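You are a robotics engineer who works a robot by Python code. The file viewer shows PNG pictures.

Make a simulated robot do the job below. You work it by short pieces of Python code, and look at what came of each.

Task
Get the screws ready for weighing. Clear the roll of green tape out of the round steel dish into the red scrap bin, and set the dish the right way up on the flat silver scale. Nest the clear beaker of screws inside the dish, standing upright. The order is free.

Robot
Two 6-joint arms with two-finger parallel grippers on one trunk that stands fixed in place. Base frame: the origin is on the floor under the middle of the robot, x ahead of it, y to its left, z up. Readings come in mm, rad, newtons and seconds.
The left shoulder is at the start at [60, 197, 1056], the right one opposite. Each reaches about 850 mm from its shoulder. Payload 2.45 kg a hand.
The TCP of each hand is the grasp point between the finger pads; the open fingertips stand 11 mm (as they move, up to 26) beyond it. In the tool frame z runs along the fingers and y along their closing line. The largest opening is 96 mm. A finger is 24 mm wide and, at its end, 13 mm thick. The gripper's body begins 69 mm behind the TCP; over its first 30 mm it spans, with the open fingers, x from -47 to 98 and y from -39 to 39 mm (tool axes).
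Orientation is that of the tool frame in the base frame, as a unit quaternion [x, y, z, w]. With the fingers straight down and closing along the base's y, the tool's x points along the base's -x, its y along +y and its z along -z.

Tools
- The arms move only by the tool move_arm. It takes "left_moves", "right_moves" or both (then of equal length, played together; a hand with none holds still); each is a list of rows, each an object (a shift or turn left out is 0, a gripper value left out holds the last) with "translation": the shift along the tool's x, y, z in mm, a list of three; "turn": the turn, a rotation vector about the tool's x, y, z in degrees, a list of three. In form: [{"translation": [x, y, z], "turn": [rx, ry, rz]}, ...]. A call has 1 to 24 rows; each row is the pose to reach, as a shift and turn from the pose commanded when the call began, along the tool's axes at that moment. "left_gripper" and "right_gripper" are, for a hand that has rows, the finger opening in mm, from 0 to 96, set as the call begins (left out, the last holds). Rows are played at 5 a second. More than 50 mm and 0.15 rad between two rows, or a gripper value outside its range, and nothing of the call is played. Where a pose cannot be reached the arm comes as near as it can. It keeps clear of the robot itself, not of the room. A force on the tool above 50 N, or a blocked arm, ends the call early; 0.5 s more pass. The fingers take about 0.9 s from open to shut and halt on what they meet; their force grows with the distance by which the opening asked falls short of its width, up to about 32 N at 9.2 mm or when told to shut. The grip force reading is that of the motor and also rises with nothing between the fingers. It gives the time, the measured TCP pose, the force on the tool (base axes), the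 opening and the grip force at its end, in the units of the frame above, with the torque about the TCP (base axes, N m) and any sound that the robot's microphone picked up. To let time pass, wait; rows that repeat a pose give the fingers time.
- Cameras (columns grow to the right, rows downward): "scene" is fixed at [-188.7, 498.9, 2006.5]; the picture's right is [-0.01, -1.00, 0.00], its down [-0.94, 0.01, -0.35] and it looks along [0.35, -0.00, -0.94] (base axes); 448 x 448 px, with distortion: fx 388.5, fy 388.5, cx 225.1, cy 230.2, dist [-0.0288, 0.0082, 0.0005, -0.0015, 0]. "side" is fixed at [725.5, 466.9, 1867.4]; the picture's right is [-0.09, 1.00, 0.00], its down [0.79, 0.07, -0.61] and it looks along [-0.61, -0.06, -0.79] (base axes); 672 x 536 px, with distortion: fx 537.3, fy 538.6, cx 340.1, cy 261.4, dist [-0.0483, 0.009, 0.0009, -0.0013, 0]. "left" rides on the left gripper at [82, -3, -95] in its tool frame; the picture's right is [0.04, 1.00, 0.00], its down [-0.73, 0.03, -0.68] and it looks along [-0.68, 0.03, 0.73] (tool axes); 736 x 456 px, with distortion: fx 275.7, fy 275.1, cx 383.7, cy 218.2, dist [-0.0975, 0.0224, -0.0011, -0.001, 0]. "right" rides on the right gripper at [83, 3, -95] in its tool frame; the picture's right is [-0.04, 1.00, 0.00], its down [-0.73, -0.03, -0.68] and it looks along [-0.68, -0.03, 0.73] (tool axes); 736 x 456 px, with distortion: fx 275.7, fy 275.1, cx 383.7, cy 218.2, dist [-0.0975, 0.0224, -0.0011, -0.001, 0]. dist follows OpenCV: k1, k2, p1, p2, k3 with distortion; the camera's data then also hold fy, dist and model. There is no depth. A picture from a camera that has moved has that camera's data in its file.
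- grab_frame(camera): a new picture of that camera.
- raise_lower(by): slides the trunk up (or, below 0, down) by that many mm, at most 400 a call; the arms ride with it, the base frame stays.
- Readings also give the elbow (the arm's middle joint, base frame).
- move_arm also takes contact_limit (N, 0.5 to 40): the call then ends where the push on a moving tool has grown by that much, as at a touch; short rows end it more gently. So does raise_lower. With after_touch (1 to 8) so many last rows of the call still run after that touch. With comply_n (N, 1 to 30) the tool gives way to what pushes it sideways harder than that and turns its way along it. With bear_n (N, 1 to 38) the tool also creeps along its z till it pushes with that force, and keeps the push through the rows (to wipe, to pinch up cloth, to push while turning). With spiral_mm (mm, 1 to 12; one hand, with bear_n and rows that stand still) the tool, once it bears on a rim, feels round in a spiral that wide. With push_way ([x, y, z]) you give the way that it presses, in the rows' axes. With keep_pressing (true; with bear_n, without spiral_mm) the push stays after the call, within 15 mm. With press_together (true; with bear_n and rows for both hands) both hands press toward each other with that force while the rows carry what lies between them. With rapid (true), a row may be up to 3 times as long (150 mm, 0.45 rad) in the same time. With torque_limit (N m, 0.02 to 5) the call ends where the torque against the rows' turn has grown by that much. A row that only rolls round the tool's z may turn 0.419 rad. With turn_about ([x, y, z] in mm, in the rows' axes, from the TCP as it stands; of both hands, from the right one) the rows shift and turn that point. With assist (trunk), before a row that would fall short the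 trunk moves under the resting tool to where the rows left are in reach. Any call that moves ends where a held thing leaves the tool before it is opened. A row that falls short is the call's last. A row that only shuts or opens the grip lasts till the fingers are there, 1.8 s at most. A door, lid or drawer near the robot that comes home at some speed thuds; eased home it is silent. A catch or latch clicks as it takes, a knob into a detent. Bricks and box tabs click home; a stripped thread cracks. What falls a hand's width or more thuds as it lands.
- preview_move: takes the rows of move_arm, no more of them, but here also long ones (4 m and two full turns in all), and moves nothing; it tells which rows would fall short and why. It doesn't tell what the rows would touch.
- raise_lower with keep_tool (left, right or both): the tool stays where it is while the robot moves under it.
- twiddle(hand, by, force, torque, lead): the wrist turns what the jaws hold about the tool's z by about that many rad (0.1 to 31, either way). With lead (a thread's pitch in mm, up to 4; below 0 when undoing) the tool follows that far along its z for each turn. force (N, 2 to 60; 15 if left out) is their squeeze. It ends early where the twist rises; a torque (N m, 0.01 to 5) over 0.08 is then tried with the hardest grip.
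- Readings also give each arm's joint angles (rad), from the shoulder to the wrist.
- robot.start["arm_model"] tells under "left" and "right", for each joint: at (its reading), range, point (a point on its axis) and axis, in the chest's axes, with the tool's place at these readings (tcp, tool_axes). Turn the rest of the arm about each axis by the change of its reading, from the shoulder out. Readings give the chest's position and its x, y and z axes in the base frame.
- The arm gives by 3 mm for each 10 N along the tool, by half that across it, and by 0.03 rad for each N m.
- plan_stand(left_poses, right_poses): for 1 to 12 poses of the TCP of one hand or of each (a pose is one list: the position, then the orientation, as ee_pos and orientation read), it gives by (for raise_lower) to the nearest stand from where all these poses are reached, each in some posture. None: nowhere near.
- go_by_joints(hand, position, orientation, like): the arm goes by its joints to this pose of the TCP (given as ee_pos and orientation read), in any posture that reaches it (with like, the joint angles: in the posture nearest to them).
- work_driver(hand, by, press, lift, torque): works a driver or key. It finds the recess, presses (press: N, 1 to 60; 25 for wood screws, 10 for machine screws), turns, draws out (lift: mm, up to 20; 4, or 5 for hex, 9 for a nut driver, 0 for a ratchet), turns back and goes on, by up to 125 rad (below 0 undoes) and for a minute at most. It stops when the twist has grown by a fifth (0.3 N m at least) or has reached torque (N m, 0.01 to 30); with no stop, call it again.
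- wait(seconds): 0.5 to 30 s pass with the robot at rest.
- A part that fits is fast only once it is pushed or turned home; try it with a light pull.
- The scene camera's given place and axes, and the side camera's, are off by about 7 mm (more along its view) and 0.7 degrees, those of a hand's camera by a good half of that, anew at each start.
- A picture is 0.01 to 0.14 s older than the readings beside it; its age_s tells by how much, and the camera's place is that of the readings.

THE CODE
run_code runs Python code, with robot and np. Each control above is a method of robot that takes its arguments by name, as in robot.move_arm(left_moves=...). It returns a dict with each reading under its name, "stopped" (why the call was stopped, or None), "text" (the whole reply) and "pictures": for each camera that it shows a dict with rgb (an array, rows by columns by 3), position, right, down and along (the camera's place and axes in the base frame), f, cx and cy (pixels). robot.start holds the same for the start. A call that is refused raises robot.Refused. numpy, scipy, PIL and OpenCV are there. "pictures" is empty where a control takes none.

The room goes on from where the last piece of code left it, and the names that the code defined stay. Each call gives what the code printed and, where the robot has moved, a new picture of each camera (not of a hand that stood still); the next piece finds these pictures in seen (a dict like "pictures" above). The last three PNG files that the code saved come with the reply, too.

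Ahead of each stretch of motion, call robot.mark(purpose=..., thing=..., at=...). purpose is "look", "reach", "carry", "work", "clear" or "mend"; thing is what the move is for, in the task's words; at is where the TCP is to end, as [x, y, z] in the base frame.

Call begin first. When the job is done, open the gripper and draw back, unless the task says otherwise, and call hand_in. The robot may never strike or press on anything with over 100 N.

Request:
begin()

```text
The code runs in /workdir/runs/start0.
time_s: 0.0
left_ee_pos: [328.5, 364.1, 1298.2]
left_orientation: [-0.001, 1.0, 0.001, 0.0]
left_contact_force: [0.2, -0.1, -0.7]
left_ft_torque: [0.0, -0.02, 0.0]
left_finger_gap: 96.0
left_grip_force: 0.2
left_joint angles: [-0.01, -0.021, 0.0, 1.133, -0.387, 2.004, -0.159]
left_elbow: [86.2, 310.4, 1371.7]
right_ee_pos: [363.8, 71.5, 1214.5]
right_orientation: [0.001, 1.0, 0.0, 0.0]
right_contact_force: [-0.6, 0.6, 0.2]
right_ft_torque: [0.0, 0.02, 0.02]
right_finger_gap: 96.0
right_grip_force: 0.0
right_joint angles: [-0.901, 0.536, 0.0, 1.171, -0.216, 1.71, 0.902]
right_elbow: [186.2, -138.8, 1363.2]
trunk travel left (down, up): [-531.0, 59.0]
chest position: [-0.0, 1.2, 1053.6]
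chest axes: [[1.0, 0.0, -0.0004], [0.0, 1.0, 0.0], [0.0004, 0.0, 1.0]]
at 0 s; pictures: scene, right, left, side
```

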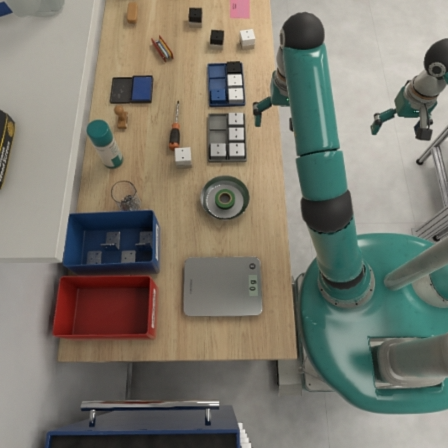

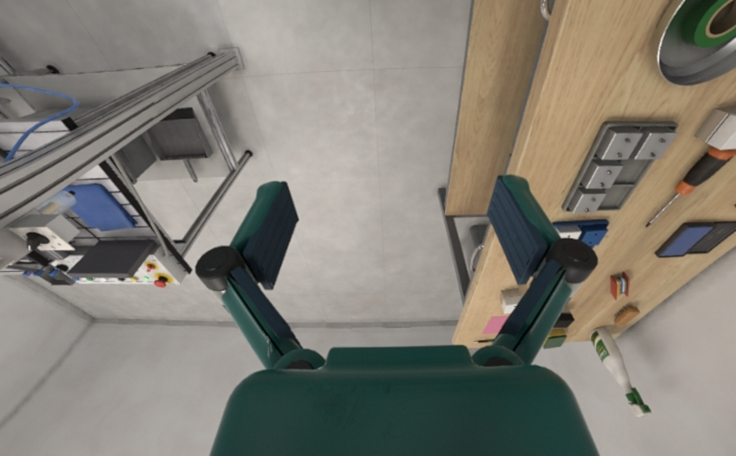

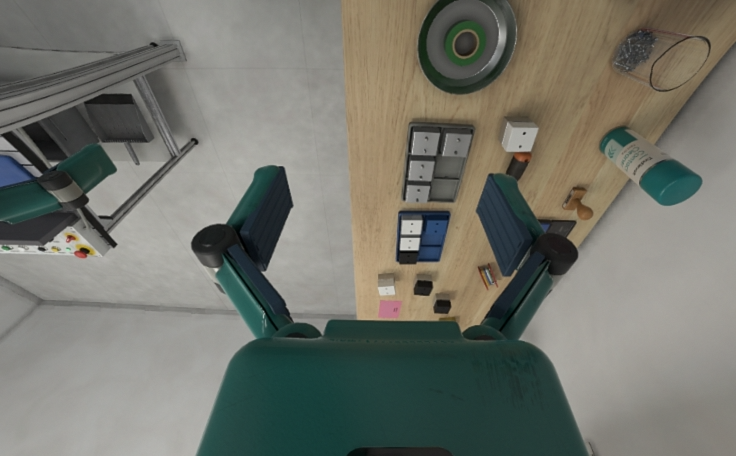

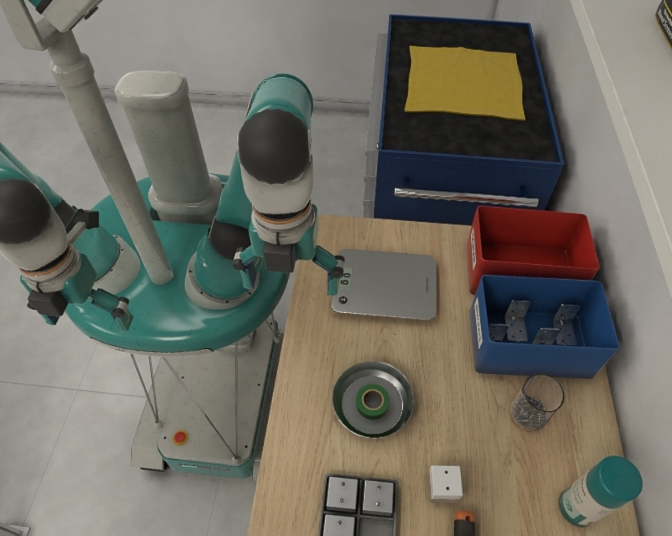

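```python
import cv2, json
from PIL import Image
S=robot.start
print({k:(v if k not in('pictures','arm_model','text') else '..') for k,v in S.items()})
print(S['arm_model'])
P=S['pictures']
for k,p in P.items():
    print(k,{a:(b if a!='rgb' else b.shape) for a,b in p.items()})
def crop(p,box,s,name):
    im=Image.fromarray(p['rgb']).crop(box); im=im.resize((int(im.width*s),int(im.height*s)),Image.BICUBIC); im.save(name)
crop(P['side'],(300,180,660,536),3,'a.png')
crop(P['scene'],(40,110,310,370),4,'b.png')
crop(P['left'],(390,0,736,220),3.5,'c.png')
```

```text
{'stopped': None, 'text': '..', 'time_s': 0.0, 'left_ee_pos': [328.5, 364.1, 1298.2], 'left_orientation': [-0.001, 1.0, 0.001, 0.0], 'left_contact_force': [0.2, -0.1, -0.7], 'left_ft_torque': [0.0, -0.02, 0.0], 'left_finger_gap': 96.0, 'left_grip_force': 0.2, 'left_joint angles': [-0.01, -0.021, 0.0, 1.133, -0.387, 2.004, -0.159], 'left_elbow': [86.2, 310.4, 1371.7], 'right_ee_pos': [363.8, 71.5, 1214.5], 'right_orientation': [0.001, 1.0, 0.0, 0.0], 'right_contact_force': [-0.6, 0.6, 0.2], 'right_ft_torque': [0.0, 0.02, 0.02], 'right_finger_gap': 96.0, 'right_grip_force': 0.0, 'right_joint angles': [-0.901, 0.536, 0.0, 1.171, -0.216, 1.71, 0.902], 'right_elbow': [186.2, -138.8, 1363.2], 'trunk travel left (down, up)': [-531.0, 59.0], 'chest position': [-0.0, 1.2, 1053.6], 'chest axes': [[1.0, 0.0, -0.0004], [0.0, 1.0, 0.0], [0.0004, 0.0, 1.0]], 'pictures': '..', 'arm_model': '..'}
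{'left': {'at': [-0.01065, -0.02129, 0.0, 1.13289, -0.38746, 2.00346, -0.15848], 'range': [[-2.25147, 2.25147], [-1.46608, 2.05949], [0.0, 0.0], [0.03491, 2.56563], [-2.86234, 2.86234], [-2.00713, 2.00713], [-3.00197, 3.00197]], 'point': [[59.7, 142.9, -147.0], [59.6, 197.2, 1.5], [57.4, 231.6, 95.8], [87.8, 311.9, 316.8], [153.9, 336.0, 384.9], [327.7, 363.7, 466.4], [327.7, 363.7, 396.4]], 'axis': [[-0.0004, 0.3429, 0.9394], [0.0108, 0.9393, -0.3428], [0.0, 0.0, 0.0], [0.0108, 0.9393, -0.3428], [-0.8962, -0.1429, -0.42], [-0.1575, 0.9875, 0.0], [-0.0008, -0.0002, 1.0]], 'slides': [False, False, False, False, False, False, False], 'tcp': [327.9, 363.8, 244.8], 'tool_axes': [[-1.0, 0.0003, -0.0008], [0.0003, 1.0, 0.0002], [0.0008, 0.0002, -1.0]]}, 'right': {'at': [-0.90094, 0.53669, 0.0, 1.17094, -0.21625, 1.70955, 0.90164], 'range': [[-2.25147, 2.25147], [-1.46608, 2.05949], [0.0, 0.0], [0.03491, 2.56563], [-2.86234, 2.86234], [-2.00713, 2.00713], [-3.00197, 3.00197]], 'point': [[59.7, -143.0, -147.0], [59.6, -197.2, 1.5], [91.4, -189.0, 96.4], [184.7, -141.2, 309.0], [243.8, -78.8, 356.0], [363.1, 71.7, 382.8], [363.1, 71.7, 312.8]], 'axis': [[0.0004, 0.3429, -0.9394], [-0.784, 0.5832, 0.2126], [0.0, 0.0, 0.0], [-0.784, 0.5832, 0.2126], [0.615, 0.7763, 0.1385], [-0.7839, 0.6209, 0.0001], [0.0, 0.0002, -1.0]], 'slides': [False, False, False, False, False, False, False], 'tcp': [363.1, 71.8, 161.2], 'tool_axes': [[-1.0, 0.0009, 0.0], [0.0009, 1.0, 0.0002], [0.0, 0.0002, -1.0]]}}
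scene {'position': array([-188.7,  498.9, 2006.5]), 'right': array([-0.0099, -1.    ,  0.    ]), 'down': array([-0.9355,  0.0092, -0.3531]), 'along': array([ 0.3531, -0.0035, -0.9356]), 'f': 388.5, 'cx': 225.1, 'cy': 230.2, 'fy': 388.5, 'dist': array([-0.0288,  0.0082,  0.0005, -0.0015,  0.    ]), 'model': 'radial', 'age_s': 0.077, 'rgb': (448, 448, 3)}
right {'position': array([ 281. ,   74.1, 1309.8]), 'right': array([0.0419, 0.9992, 0.0012]), 'down': array([ 0.734 , -0.0315,  0.6785]), 'along': array([ 0.678 , -0.0276, -0.7346]), 'f': 275.7, 'cx': 383.7, 'cy': 218.2, 'fy': 275.1, 'dist': array([-0.0975,  0.0224, -0.0011, -0.001 ,  0.    ]), 'model': 'radial', 'age_s': 0.106, 'rgb': (456, 736, 3)}
left {'position': array([ 247. ,  359.8, 1391.5]), 'right': array([-0.04  ,  0.9992, -0.0013]), 'down': array([0.7336, 0.0302, 0.679 ]), 'along': array([ 0.6784,  0.0262, -0.7342]), 'f': 275.7, 'cx': 383.7, 'cy': 218.2, 'fy': 275.1, 'dist': array([-0.0975,  0.0224, -0.0011, -0.001 ,  0.    ]), 'model': 'radial', 'age_s': 0.102, 'rgb': (456, 736, 3)}
side {'position': array([ 725.5,  466.9, 1867.4]), 'right': array([-0.0928,  0.9957,  0.    ]), 'down': array([ 0.7892,  0.0736, -0.6097]), 'along': array([-0.6071, -0.0566, -0.7926]), 'f': 537.3, 'cx': 340.1, 'cy': 261.4, 'fy': 538.6, 'dist': array([-0.0483,  0.009 ,  0.0009, -0.0013,  0.    ]), 'model': 'radial', 'age_s': 0.089, 'rgb': (536, 672, 3)}
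at 0 s; pictures: a.png, b.png, c.png
```

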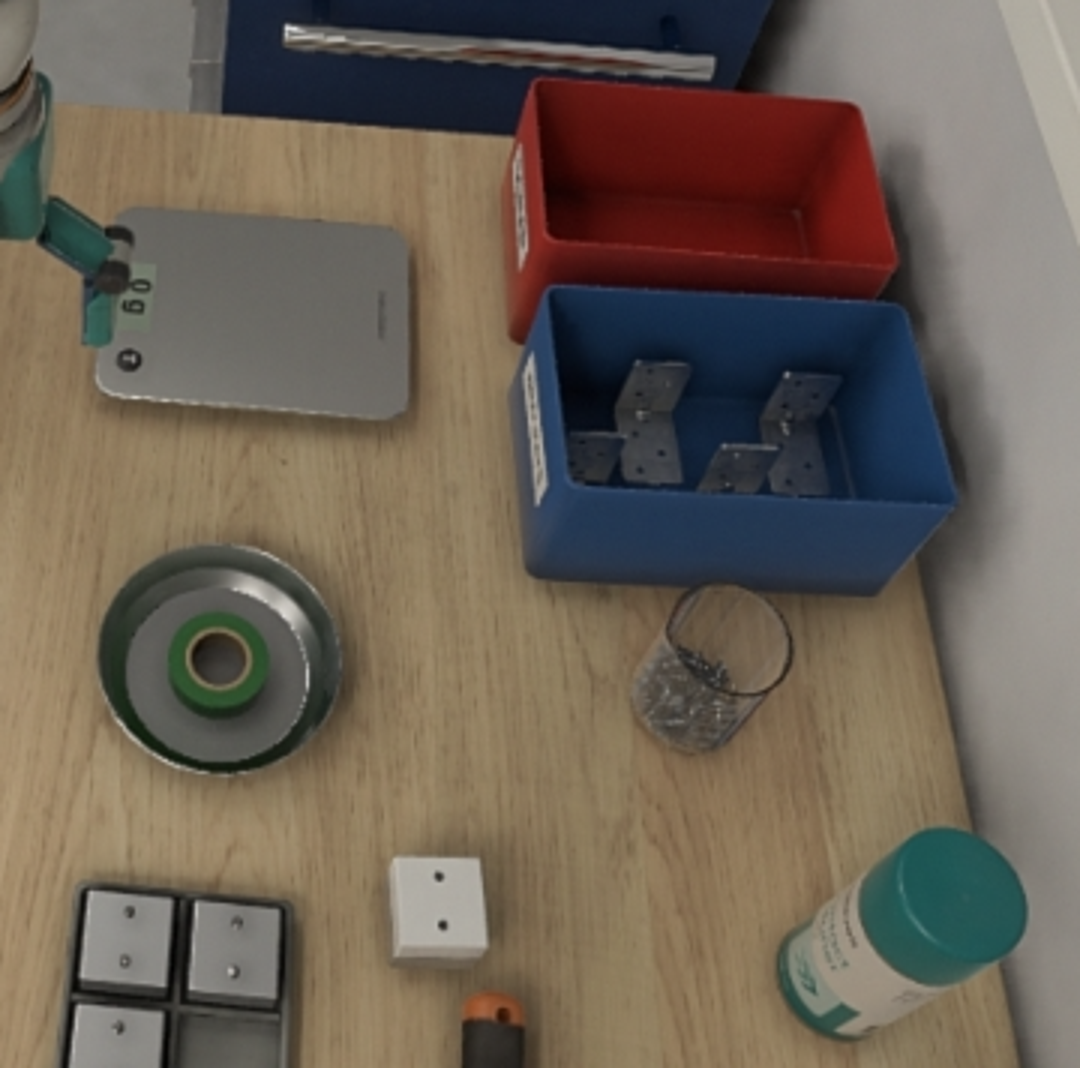

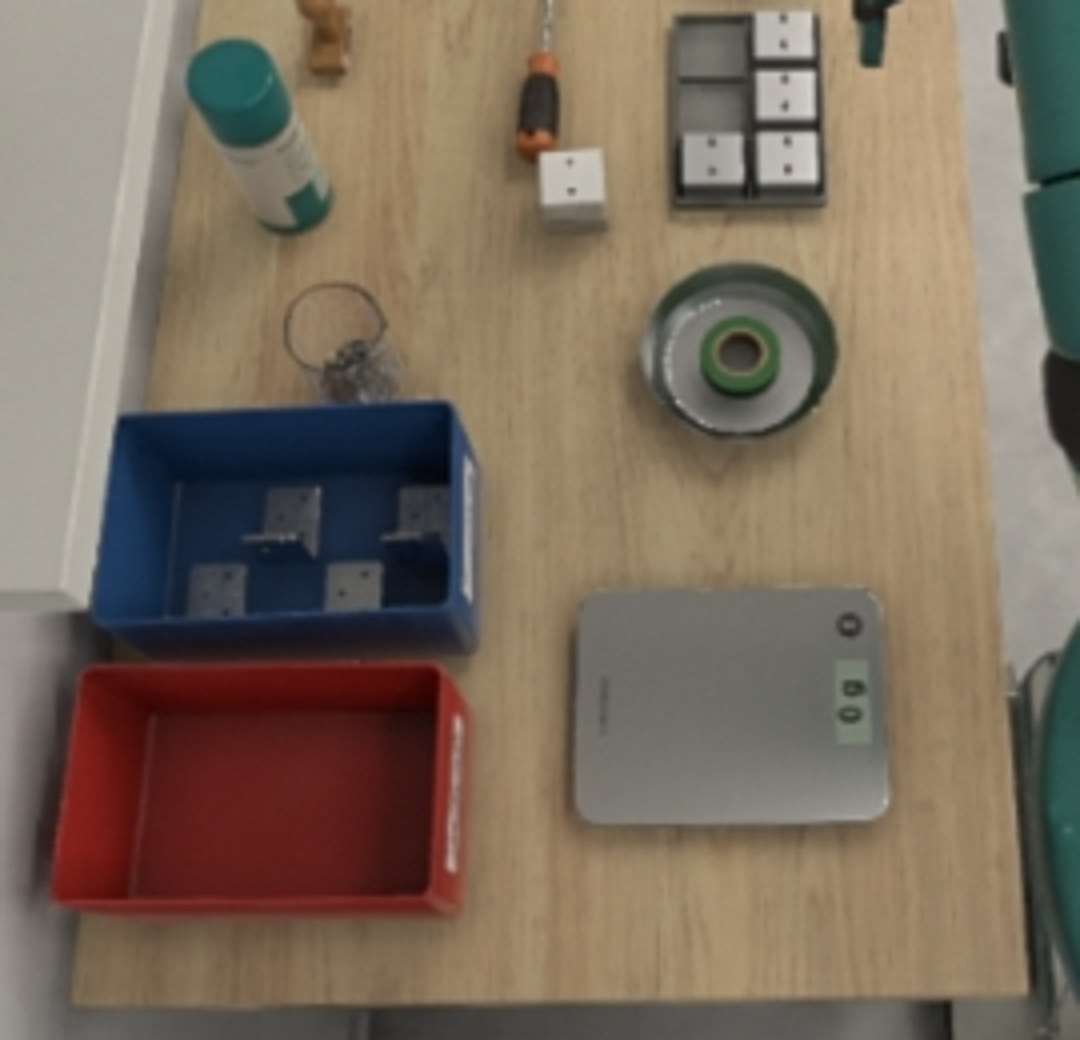

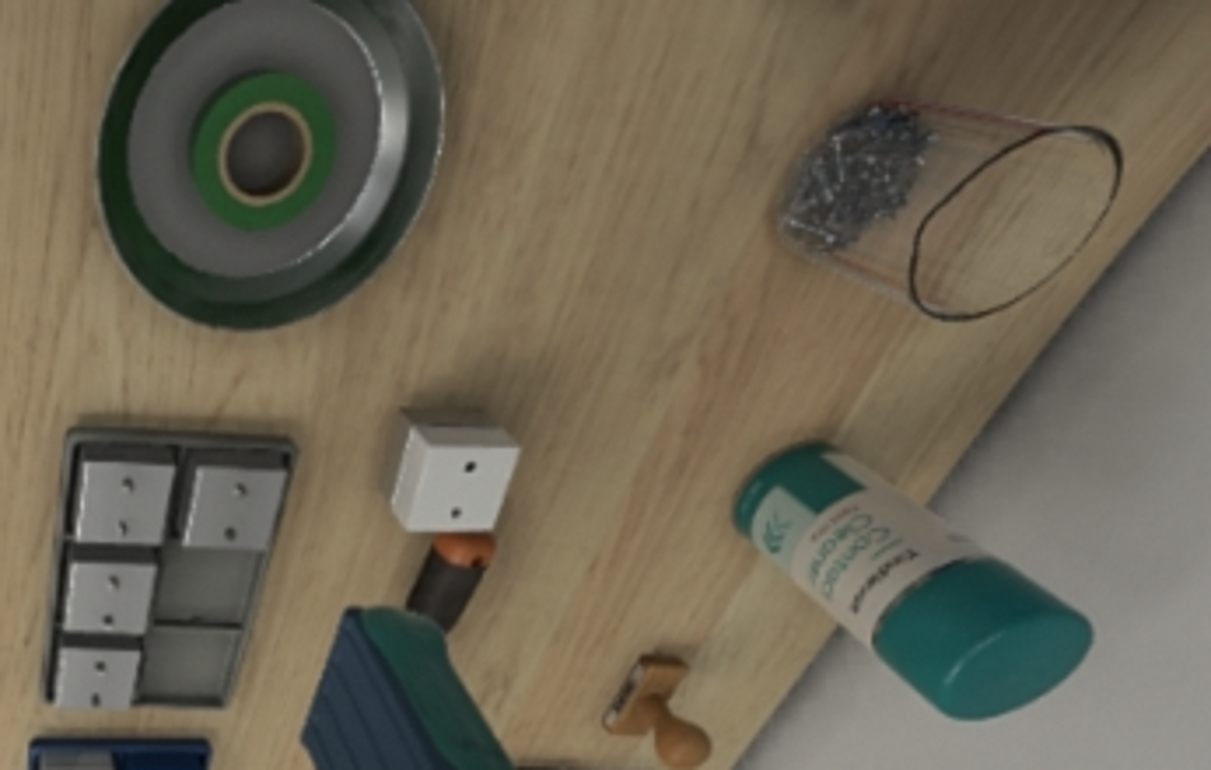

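```python
from scipy.spatial.transform import Rotation as Rot
from scipy.optimize import least_squares
def KD(p): return np.array([[p['f'],0,p['cx']],[0,p.get('fy',p['f']),p['cy']],[0,0,1.]]), np.array(p['dist'],float)
def Rc(p): return np.array([p['right'],p['down'],p['along']],float)
def ray(p,uv):
    K,D=KD(p); x=cv2.undistortPointsIter(np.array([[uv]],float),K,D,None,None,(cv2.TERM_CRITERIA_COUNT|cv2.TERM_CRITERIA_EPS,50,1e-9))[0,0]
    d=Rc(p).T@np.array([x[0],x[1],1.]); return np.array(p['position'],float),d/np.linalg.norm(d)
def proj(p,X):
    K,D=KD(p); X=np.atleast_2d(X).astype(float); Y=(X-p['position'])@Rc(p).T
    return cv2.projectPoints(Y,np.zeros(3),np.zeros(3),K,D)[0][:,0,:]
def onz(p,uv,z):
    o,d=ray(p,uv); return o+d*(z-o[2])/d[2]
def tri(obs):
    A=np.zeros((3,3));b=np.zeros(3);rs=[]
    for p,uv in obs:
        o,d=ray(p,uv);M=np.eye(3)-np.outer(d,d);A+=M;b+=M@o;rs.append((o,M))
    X=np.linalg.solve(A,b); return X.round(1),[round(float(np.linalg.norm(M@(X-o))),1) for o,M in rs]
sd=lambda u,v:(P['side'],(300+(u+.5)/3-.5,180+(v+.5)/3-.5))
sc=lambda u,v:(P['scene'],(40+(u+.5)/4-.5,110+(v+.5)/4-.5))
lf=lambda u,v:(P['left'],(390+(u+.5)/3.5-.5,(v+.5)/3.5-.5))
print('tape top',tri([sd(218,658),sc(740,352),lf(265,152)]))
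print('cube dot near',tri([sd(439,876),sc(571,190),lf(470,467)]))
print('cube dot far',tri([sd(443,925),sc(570,161),lf(456,512)]))
print('beaker rim',tri([sd(729,640),sc(335,328),lf(1016,222)]))
print('dish rim',tri([sd(220,658),sc(740,350)]))
print('tare',tri([sd(129,360),sc(849,625)]))
print('tray corner',tri([sd(80,884),sc(826,204),lf(69,429)]),tri([sd(292,902),sc(672,205),lf(296,438)]))
print('red',tri([sd(535,79),sc(430,900)]),tri([sd(858,102),sc(54,903)]),tri([sd(898,266),sc(84,667)]),tri([sd(545,240),sc(440,663)]))
print('blue',tri([sd(547,286),sc(449,606)]),tri([sd(905,303),sc(92,622)]),tri([sd(957,505),sc(118,415)]),tri([sd(570,487),sc(451,402)]))
print('can top',tri([sd(958,895),sc(232,78)]))
print('table corner', tri([(P['side'],(316,215)),sc(1028,995)]))
```

```text
tape top (array([319.9, 489.3, 928.8]), [0.6, 7.4, 6.9])
cube dot near (array([448.1, 619.4, 950.3]), [2.4, 9.2, 7.7])
cube dot far (array([474. , 621.2, 949.9]), [2.3, 9.5, 7.9])
beaker rim (array([310.4, 784.6, 990.5]), [1.4, 7.7, 6.8])
dish rim (array([322.6, 492.6, 936.4]), [2.7, 2.7])
tare (array([107.5, 417. , 930.4]), [2.3, 2.3])
tray corner (array([457.4, 419. , 912.5]), [0.8, 7.9, 7.4]) (array([457.1, 541.6, 910.4]), [1.8, 10.1, 8.7])
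red (array([ -91.2,  687.9, 1031.4]), [0.2, 0.2]) (array([ -91.5,  917.8, 1031.5]), [0.5, 0.5]) (array([  55.6,  917.5, 1033.1]), [1.7, 1.7]) (array([  56.2,  687.2, 1033.5]), [2.9, 2.9])
blue (array([  94.2,  684.7, 1033.8]), [1.7, 1.7]) (array([  85.5,  916.2, 1033.1]), [1.9, 1.9]) (array([ 231.6,  918.4, 1032.8]), [2.2, 2.2]) (array([ 239.3,  690.4, 1032. ]), [3.1, 3.1])
can top (array([ 472.9,  851.8, 1076. ]), [3.6, 3.6])
table corner (array([-145.3,  316.5,  909.2]), [10.9, 10.9])
at 0 s; pictures: none, as the robot has not moved
```

```python
crop(P['right'],(536,0,736,240),4.5,'a.png')
crop(P['scene'],(0,0,448,448),2.5,'b.png')
crop(P['side'],(0,0,672,536),2,'c.png')
for z in (1000,1100,1200,1300,1400,1500):
    print(z,onz(P['scene'],(60,260),z).round(),onz(P['scene'],(96,0),z).round(),onz(P['side'],(571,0),z).round(),onz(P['side'],(671,226),z).round())
```

```text
1000 [ 110.  942. 1000.] [1087.  953. 1000.] [-1115.  1077.  1000.] [-104. 1118. 1000.]
1100 [  80.  898. 1100.] [ 960.  908. 1100.] [-903. 1007. 1100.] [  -8. 1043. 1100.]
1200 [  50.  854. 1200.] [ 833.  863. 1200.] [-691.  937. 1200.] [  87.  968. 1200.]
1300 [  21.  810. 1300.] [ 707.  817. 1300.] [-479.  866. 1300.] [ 183.  893. 1300.]
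1400 [  -9.  766. 1400.] [ 580.  772. 1400.] [-266.  796. 1400.] [ 279.  818. 1400.]
1500 [ -39.  722. 1500.] [ 453.  727. 1500.] [ -54.  725. 1500.] [ 374.  743. 1500.]
at 0 s; pictures: a.png, b.png, c.png
```

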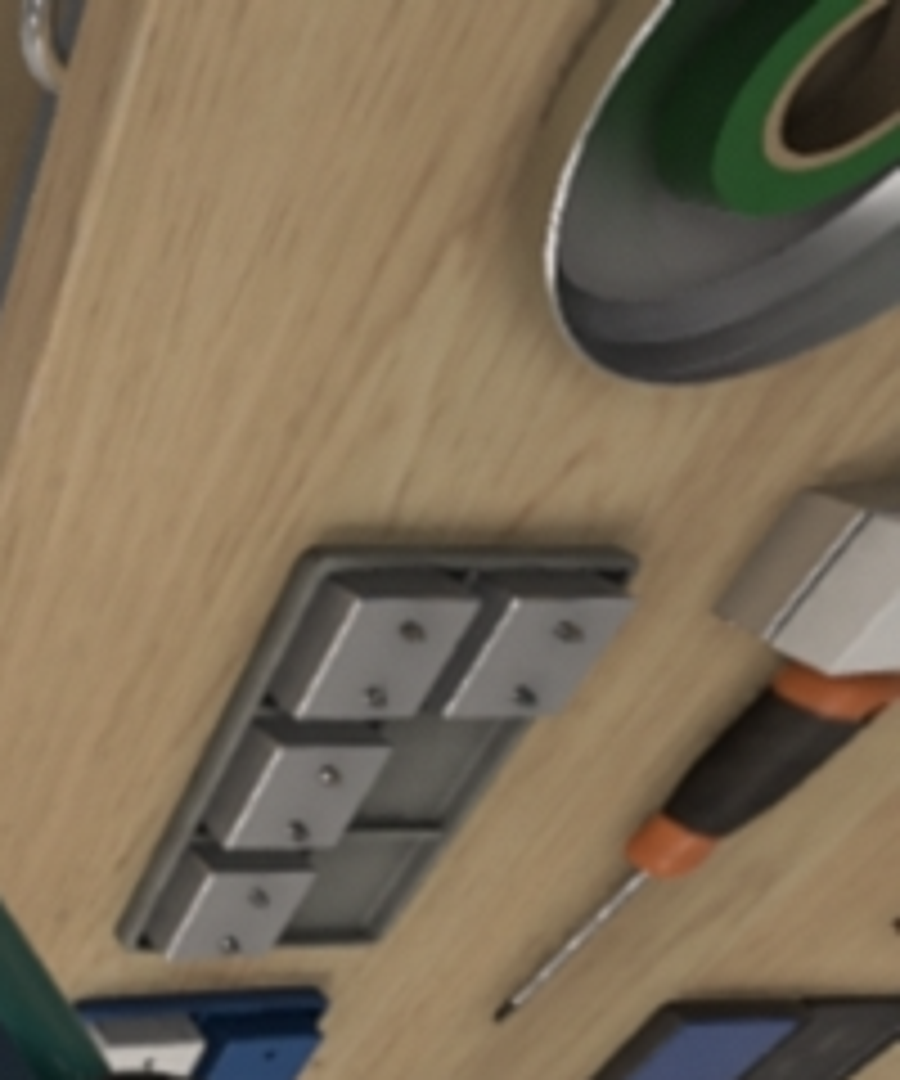

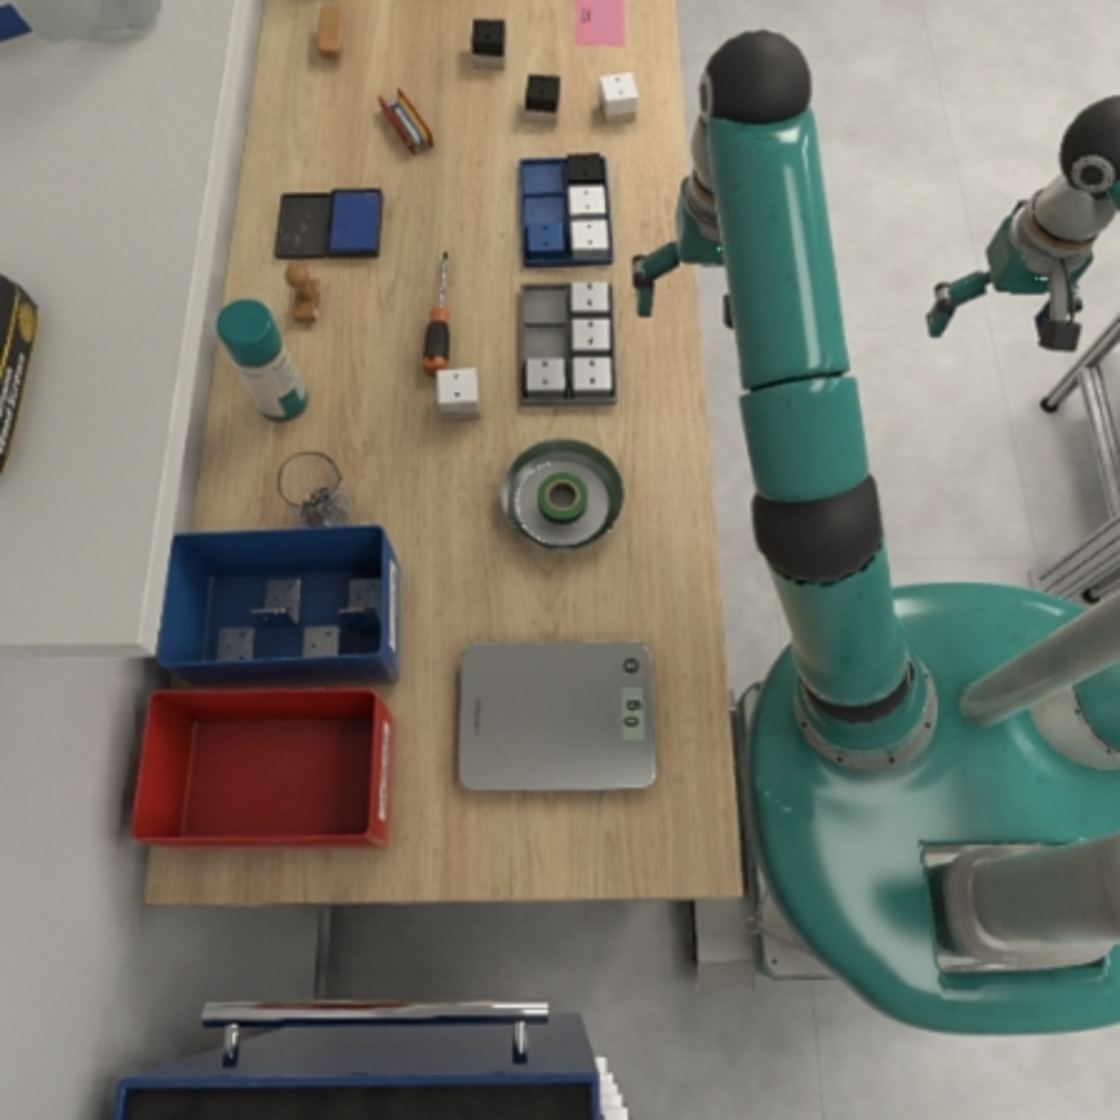

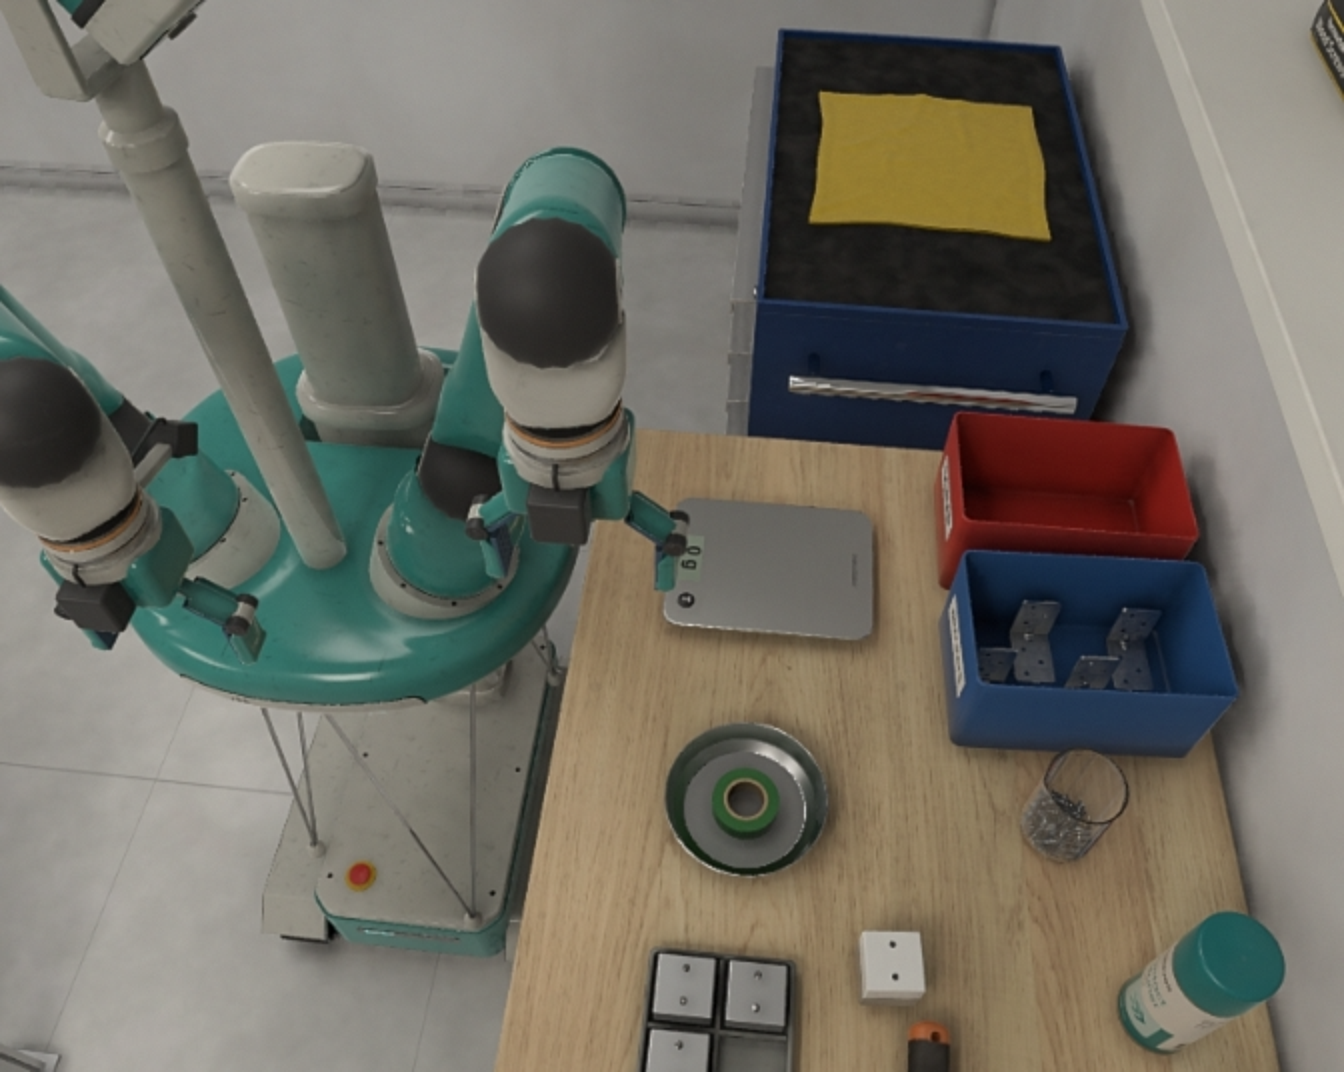

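```python
rt=lambda u,v:(P['right'],(536+(u+.5)/4.5-.5,(v+.5)/4.5-.5))
name_of={id(P[k]):k for k in P}
pts={
'tape':[sd(218,658),sc(740,352),lf(265,152)],
'c1':[sd(439,876),sc(571,190),lf(470,467)],
'c2':[sd(443,925),sc(570,161),lf(456,512)],
'A1':[sd(130,912),sc(787,168),lf(127,484),rt(412,631)],
'A2':[sd(125,961),sc(787,140),lf(122,527),rt(374,697)],
'B1':[sd(237,922),sc(712,170),lf(239,490),rt(568,630)],
'B2':[sd(233,971),sc(712,143),lf(230,534),rt(524,695)],
'C1':[sd(118,1028),sc(785,106),lf(113,582),rt(328,775)],
'C2':[sc(785,79),lf(108,620),rt(297,830)],
'D1':[sc(783,44),lf(99,666),rt(259,896)],
'D2':[sc(783,18),lf(95,699),rt(230,944)],
'tare':[sd(129,360),sc(849,625)],
'r1':[sd(535,79),sc(430,900)],'r2':[sd(858,102),sc(54,903)],'r3':[sd(898,266),sc(84,667)],'r4':[sd(545,240),sc(440,663)],
'b1':[sd(547,286),sc(449,606)],'b2':[sd(905,303),sc(92,622)],'b3':[sd(957,505),sc(118,415)],'b4':[sd(570,487),sc(451,402)],
'brim':[sd(729,640),sc(335,328),lf(1016,222)],
}
cams=['scene','side','left','right']
def adj(p,x):
    q=dict(p); R=Rot.from_rotvec(np.radians(x[3:])).as_matrix()
    q['position']=np.array(p['position'])+x[:3]
    for k in('right','down','along'): q[k]=R@np.array(p[k])
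    return q
keys=list(pts)
def res(x):
    r=[];C={}
    for i,c in enumerate(cams):
        xx=x[6*i:6*i+6];C[c]=adj(P[c],xx); s=1 if i<2 else .55
        r+=list(xx[:3]/(5*s))+list(xx[3:]/(.45*s))
    X=x[24:].reshape(-1,3)
    for k,Xk in zip(keys,X):
        for p,uv in pts[k]:
            r+=list((proj(C[name_of[id(p)]],Xk)[0]-uv)/(.35 if k[0] in 'ABCDct' else 1))
    z=[X[keys.index(k)][2] for k in keys if k[0] in 'rb' and k!='brim']; r+=list((np.array(z)-np.mean(z))/1.5)
    z=[X[keys.index(k)][2] for k in keys if k[0] in 'ABCD']; r+=list((np.array(z)-np.mean(z))/.7)
    return np.array(r)
x0=np.r_[np.zeros(24),np.concatenate([tri(pts[k])[0] for k in keys])]
so=least_squares(res,x0);print(so.cost,so.x[:24].reshape(4,6).round(2))
for k,X in zip(keys,so.x[24:].reshape(-1,3)):print(k,X.round(1))
A={c:adj(P[c],so.x[6*i:6*i+6]) for i,c in enumerate(cams)}
crop(P['side'],(322,350,426,448),10,'a.png')
crop(P['scene'],(192,168,258,228),16,'b.png')
crop(P['side'],(495,360,580,445),12,'c.png')
```

```text
11.727284272528337 [[-0.79 -0.92 -1.08 -0.22  0.31 -0.28]
 [ 0.32  0.47 -3.01 -0.01 -0.09  0.23]
 [ 0.56  1.21  3.53  0.09 -0.18 -0.08]
 [-0.41 -1.07 -2.29 -0.22 -0.02  0.09]]
tape [319.9 487.8 922.1]
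c1 [447.9 617.1 948.6]
c2 [473.7 619.1 948.2]
A1 [477.4 447.9 928.7]
A2 [503.4 447.9 928.5]
B1 [477.3 507.7 928.8]
B2 [503.3 507.5 928.8]
C1 [537.8 447.6 928.2]
C2 [563.4 447.8 928.4]
D1 [596.8 447.4 928.5]
D2 [623.  447.4 928.3]
tare [103.4 412.  917.3]
r1 [ -94.9  685.1 1023.5]
r2 [ -94.7  915.7 1023.8]
r3 [  52.6  915.6 1024.1]
r4 [  52.9  684.2 1023.9]
b1 [  91.   682.  1023.9]
b2 [  82.6  914.4 1024.1]
b3 [ 229.4  916.4 1024. ]
b4 [ 237.3  687.2 1023.6]
brim [309.3 782.5 990.6]
at 0 s; pictures: a.png, b.png, c.png
```

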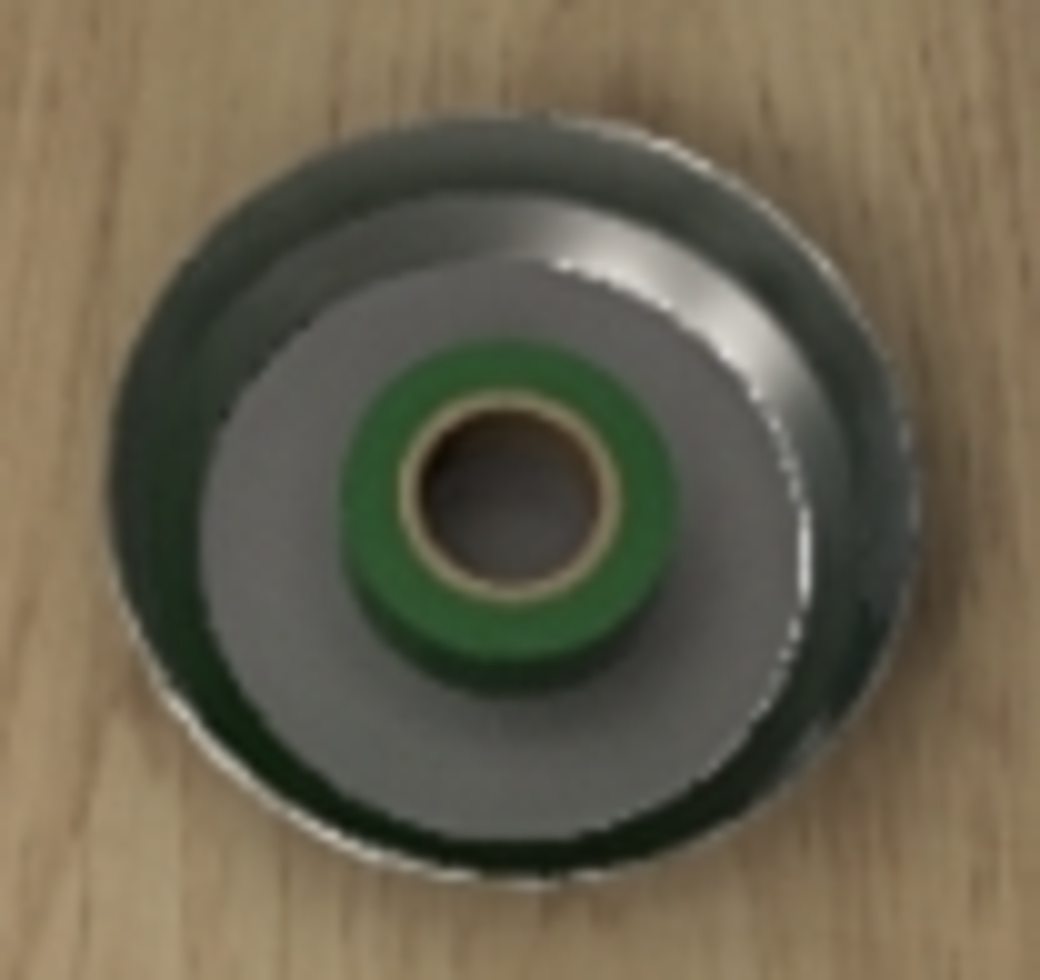

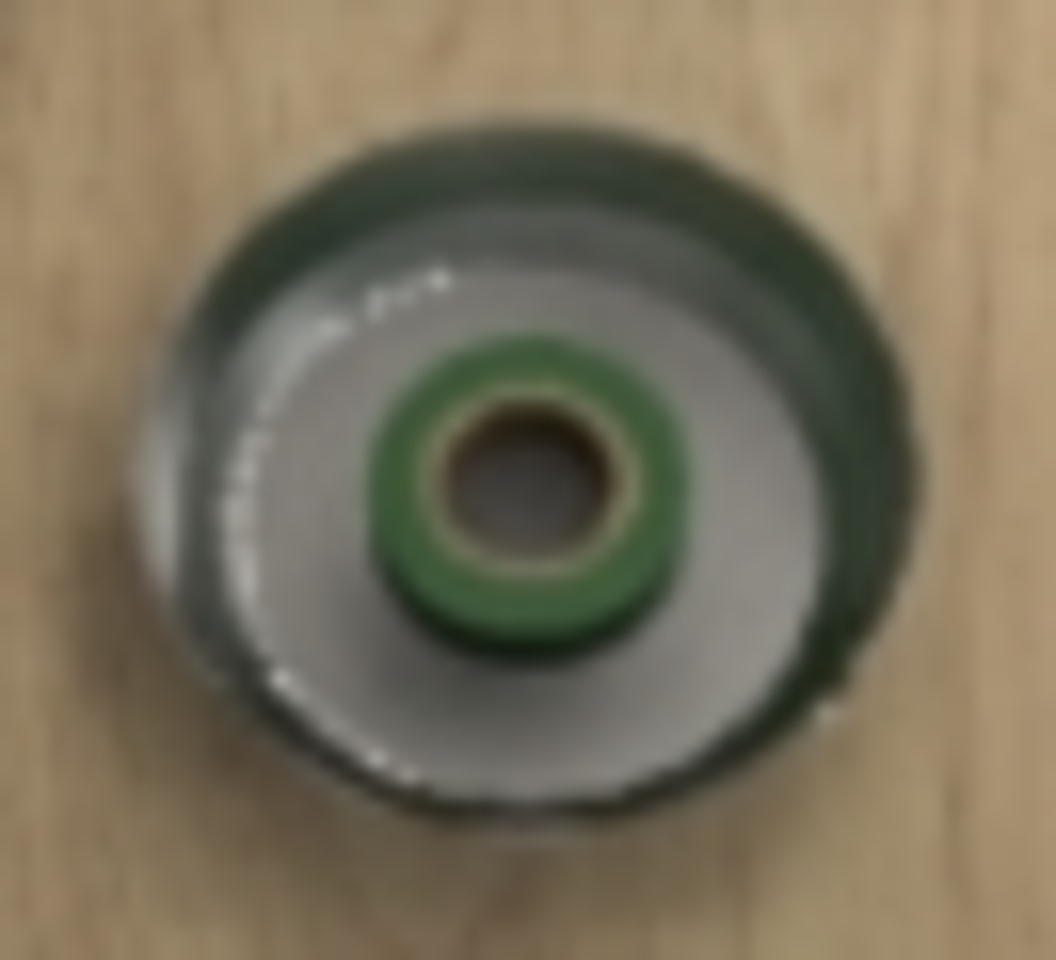

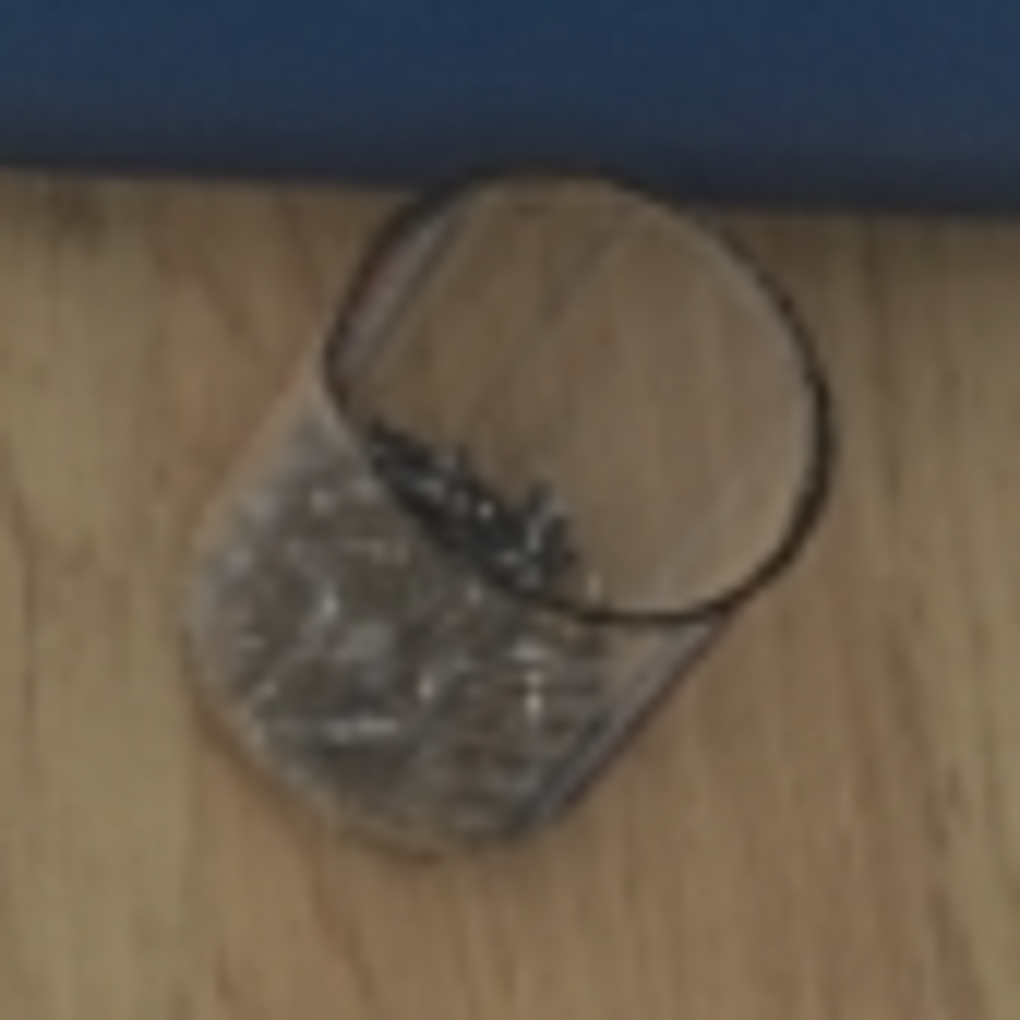

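```python
def mk(p,x0,y0,s): return lambda L:[(p,(x0+(u+.5)/s-.5,y0+(v+.5)/s-.5)) for u,v in L]
def fitc(obs,x0,z=None):
    def r(x):
        zz=x[3] if z is None else z
        return [np.linalg.norm(onz(p,uv,zz)[:2]-x[:2])-x[2] for p,uv in obs]
    s=least_squares(r,x0 if z is None else x0[:3]);return s.x.round(1),np.std(s.fun).round(2)
a=mk(A['side'],322,350,10);b=mk(A['scene'],192,168,16);c=mk(A['side'],495,360,12);l=mk(A['left'],390,0,3.5);r_=mk(A['right'],536,0,4.5);s4=mk(A['scene'],40,110,4);s3=mk(A['side'],300,180,3)
print('rim',fitc(a([(107,490),(510,113),(920,500),(520,888),(230,768),(800,232),(220,225),(800,770)])+b([(133,480),(530,120),(922,480),(530,840),(830,718)])+l([(97,170),(245,331),(444,110),(380,258),(140,282)])+r_([(546,260),(680,384),(660,0),(850,335)]),[320,488,75,935]))
print('floor',fitc(a([(200,540),(500,256),(810,550),(510,842),(740,370),(290,760)])+b([(225,520),(530,264),(826,530),(530,800),(280,680)])+l([(129,160),(245,277),(380,110),(325,240)]),[320,488,55,905]))
print('mid',fitc(a([(500,190),(855,500),(700,255),(300,255)])+b([(530,200),(330,260),(740,280)])+l([(408,110),(250,298),(350,250)]),[320,488,65,915]))
print('tape',fitc(a([(340,495),(510,337),(682,500),(510,660)])+b([(368,485),(530,333),(690,485),(530,635)])+l([(192,160),(275,71),(336,140),(255,230)])+r_([(715,165),(770,214),(820,0)]),[320,488,30,922]))
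print('tape bottom z', [(z,onz(*a([(510,697)])[0],z).round(1),onz(*b([(530,665)])[0],z).round(1)) for z in (898,902,906)])
print('beaker rim',fitc(c([(327,360),(540,168),(825,430),(640,620),(430,535),(730,250)])+s4([(285,328),(335,284),(385,325)])+l([(912,280),(960,318),(1119,165),(1070,129),(980,168),(1060,268)]),[310,782,35,990]))
print('beaker base',fitc(c([(190,630),(420,855),(270,780),(520,835),(215,715)])+l([(780,222),(810,258),(810,150),(860,108)]),[310,782,33,990],z=901))
for z in (915,918,921):
    print(z,[onz(*o,z).round()[:2] for o in s4([(578,700),(888,700),(730,588),(730,824)])],[onz(*o,z).round()[:2] for o in s3([(410,320),(97,370),(250,408),(260,215)])])
print('display',[onz(*o,917).round()[:2] for o in s4([(835,660),(868,660),(837,744),(871,744),(849,625),(836,625)])])
print('can',fitc(s3([(950,828),(1027,910),(965,963),(890,885)]),[470,850,30,1070],z=1070))
print('table',[onz(*o,901).round() for o in s4([(72,1003),(1028,995),(200,0),(950,0)])])
```

```text
rim (array([319.4, 488.1,  75.1, 927.9]), np.float64(1.11))
floor (array([320. , 488.2,  57.8, 900.3]), np.float64(0.72))
mid (array([319.3, 488.5,  64.3, 914.6]), np.float64(0.58))
tape (array([320. , 488. ,  31.3, 922.3]), np.float64(0.6))
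tape bottom z [(898, array([349.1, 491.1, 898. ]), array([291.5, 488. , 898. ])), (902, array([350.7, 491. , 902. ]), array([289.8, 488. , 902. ])), (906, array([352.2, 490.9, 906. ]), array([288.1, 488. , 906. ]))]
beaker rim (array([310.8, 780.5,  34.9, 992.9]), np.float64(0.86))
beaker base (array([312.5, 781.3,  33.1]), np.float64(0.59))
915 [array([ 52., 607.]), array([ 49., 386.]), array([133., 498.]), array([-37., 500.])] [array([ 48., 610.]), array([112., 390.]), array([133., 499.]), array([-37., 498.])]
918 [array([ 51., 606.]), array([ 48., 386.]), array([132., 498.]), array([-37., 500.])] [array([ 51., 609.]), array([114., 391.]), array([135., 499.]), array([-35., 498.])]
921 [array([ 50., 606.]), array([ 47., 387.]), array([131., 498.]), array([-38., 500.])] [array([ 53., 609.]), array([116., 391.]), array([137., 498.]), array([-32., 498.])]
display [array([ 78., 423.]), array([ 77., 399.]), array([ 17., 424.]), array([ 17., 400.]), array([104., 412.]), array([104., 421.])]
can (array([471.9, 848.5,  32.4]), np.float64(0.24))
table [array([-149.,  946.,  901.]), array([-153.,  299.,  901.]), array([670., 947., 901.]), array([661., 302., 901.])]
at 0 s; pictures: none, as the robot has not moved
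```

```python
from scipy.spatial.transform import Slerp
M=S['arm_model']['left'];chest=np.array(S['chest position'])
def fk(q):
    T=np.eye(4);pp=[]
    for i in range(7):
        pp.append((T@np.r_[M['point'][i],1])[:3]+chest)
        ax=np.array(M['axis'][i]);pt=np.array(M['point'][i]);R=Rot.from_rotvec(ax*(q[i]-M['at'][i])).as_matrix()
        Ti=np.eye(4);Ti[:3,:3]=R;Ti[:3,3]=pt-R@pt;T=T@Ti
    return (T@np.r_[M['tcp'],1])[:3]+chest,Rot.from_matrix(T[:3,:3]@np.array(M['tool_axes']).T),pp
def ik(p,R,q0=None):
    q0=np.array(M['at']) if q0 is None else q0
    def r(q):
        a,b,_=fk(q);return np.r_[a-p,300*(b*R.inv()).as_rotvec(),q[2],.01*(q-q0)]
    return least_squares(r,q0).x
R0=Rot.from_quat([0,1,0,0])
def ori(yaw,tilt=0):  # tilt>0: hand leans toward tool -y side (fingers point toward +y side)
    return Rot.from_euler('z',yaw,degrees=True)*R0*Rot.from_euler('x',-tilt,degrees=True)
print(ori(90,25).as_matrix().round(2))
for n,p,R in [('tape',[320,488,926],ori(60)),('binup',[-21,815,1080],ori(90)),('bin',[-21,815,930],ori(90)),('dish',[397,488,935],ori(90,25)),('scale',[125,512,952],ori(90,25)),('beaker',[311,781,970],ori(40)),('beaker2',[48,512,990],ori(70)),('beaker2up',[48,512,1100],ori(70))]:
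    q=ik(np.array(p,float),R);print(n,q.round(2),'elbow',fk(q)[2][3].round())
    print(robot.plan_stand(left_poses=[list(map(float,p))+list(R.as_quat())])['text'])
cmd={'p':np.array(S['left_ee_pos']),'R':Rot.from_quat(S['left_orientation'])}
def path(wps,step=42,rstep=.12,blend=40,nmin=3):
    # wps: list of (pos,Rot); rounded corners, eased start and stop
    ps=[cmd['p']]+[np.array(w[0],float) for w in wps];Rs=[cmd['R']]+[w[1] for w in wps]
    L=[max(np.linalg.norm(ps[i+1]-ps[i]),(Rs[i+1]*Rs[i].inv()).magnitude()*step/rstep,1e-3) for i in range(len(wps))]
    s=np.r_[0,np.cumsum(L)];sl=Slerp(s,Rot.concatenate(Rs))
    lin=lambda t:np.array([np.interp(t,s,[p[k] for p in ps]) for k in range(3)])
    def pos(t):
        for i in range(1,len(s)-1):
            b_=min(blend,L[i-1]/2,L[i]/2)
            if abs(t-s[i])<b_:
                u=(t-s[i]+b_)/(2*b_);return (1-u)**2*lin(s[i]-b_)+2*u*(1-u)*ps[i]+u*u*lin(s[i]+b_)
        return lin(t)
    n=nmin
    while True:
        v=np.minimum(1,np.minimum((np.arange(n)+.8)/3,(np.arange(n)[::-1]+.6)/3))
        if s[-1]/v.sum()<=step:break
        n+=1
    ts=np.minimum(np.cumsum(v)/v.sum()*s[-1],s[-1])
    return [(pos(t),sl(t)) for t in ts]
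def rows(pl): return [{'translation':[float(x) for x in cmd['R'].inv().apply(p-cmd['p'])],'turn':[float(x) for x in np.degrees((cmd['R'].inv()*R).as_rotvec())]} for p,R in pl]
def show(r):
    print({k:r.get(k) for k in ('stopped','time_s','left_ee_pos','left_orientation','left_contact_force','left_ft_torque','left_finger_gap','left_grip_force','chest position')})
    for ln in r['text'].splitlines():
        if not ln.startswith(('left_','right_','chest','trunk','time_s')):print('  >',ln)
def go(wps,grip=None,step=42,rstep=.12,blend=40,nmin=3,**kw):
    global last
    pl=path(wps,step,rstep,blend,nmin);assert len(pl)<=24,len(pl)
    if grip is not None:kw['left_gripper']=grip
    last=r=robot.move_arm(left_moves=rows(pl),**kw);show(r)
    if r['stopped']: cmd['p']=np.array(r['left_ee_pos']);cmd['R']=Rot.from_quat(r['left_orientation'])
    else: cmd['p'],cmd['R']=pl[-1]
    print('err',(np.array(r['left_ee_pos'])-cmd['p']).round(1),np.degrees((Rot.from_quat(r['left_orientation'])*cmd['R'].inv()).as_rotvec()).round(2))
    return r
def grip(g):
    global last
    last=r=robot.move_arm(left_moves=[{'translation':[0,0,0]}],left_gripper=g);show(r);return r
print('bin floor',[onz(*o,903).round() for o in s4([(150,712),(133,895),(435,710)])+s3([(800,207),(545,190)])])
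print(robot.preview_move(left_moves=rows(path([([320,488,1010],ori(60))])))['text'])
```

```text
[[-0.   -0.91 -0.42]
 [-1.    0.    0.  ]
 [ 0.    0.42 -0.91]]
tape [ 0.75  0.2   0.    1.99 -0.38  0.75  0.55] elbow [ 134.  373. 1333.]
by: 0.0
binup [ 1.73  0.73 -0.    0.23  0.06  1.76 -0.14] elbow [  19.  508. 1182.]
by: None
bin [ 1.72  0.96 -0.    0.23  0.05  1.59 -0.14] elbow [  17.  528. 1107.]
by: None
dish [ 0.52  0.61 -0.    1.37 -0.5   1.43  1.27] elbow [ 251.  388. 1258.]
by: 0.0
scale [ 1.02  0.05 -0.    2.13 -0.66  1.02  1.  ] elbow [  86.  354. 1353.]
by: 0.0
beaker [ 1.1   0.93 -0.    0.23 -0.16  1.62 -0.45] elbow [ 190.  500. 1127.]
by: None
beaker2 [ 1.62 -0.21 -0.    2.19  0.02  0.81 -0.41] elbow [  61.  281. 1382.]
by: 0.0
beaker2up [ 1.63 -0.35  0.    1.94  0.02  1.21 -0.41] elbow [  64.  233. 1390.]
by: 0.0
bin floor [array([ 50., 915., 903.]), array([-79., 912., 903.]), array([ 48., 710., 903.]), array([-96., 915., 903.]), array([-93., 718., 903.])]
every row is in reach
at 0 s; pictures: scene, side
```

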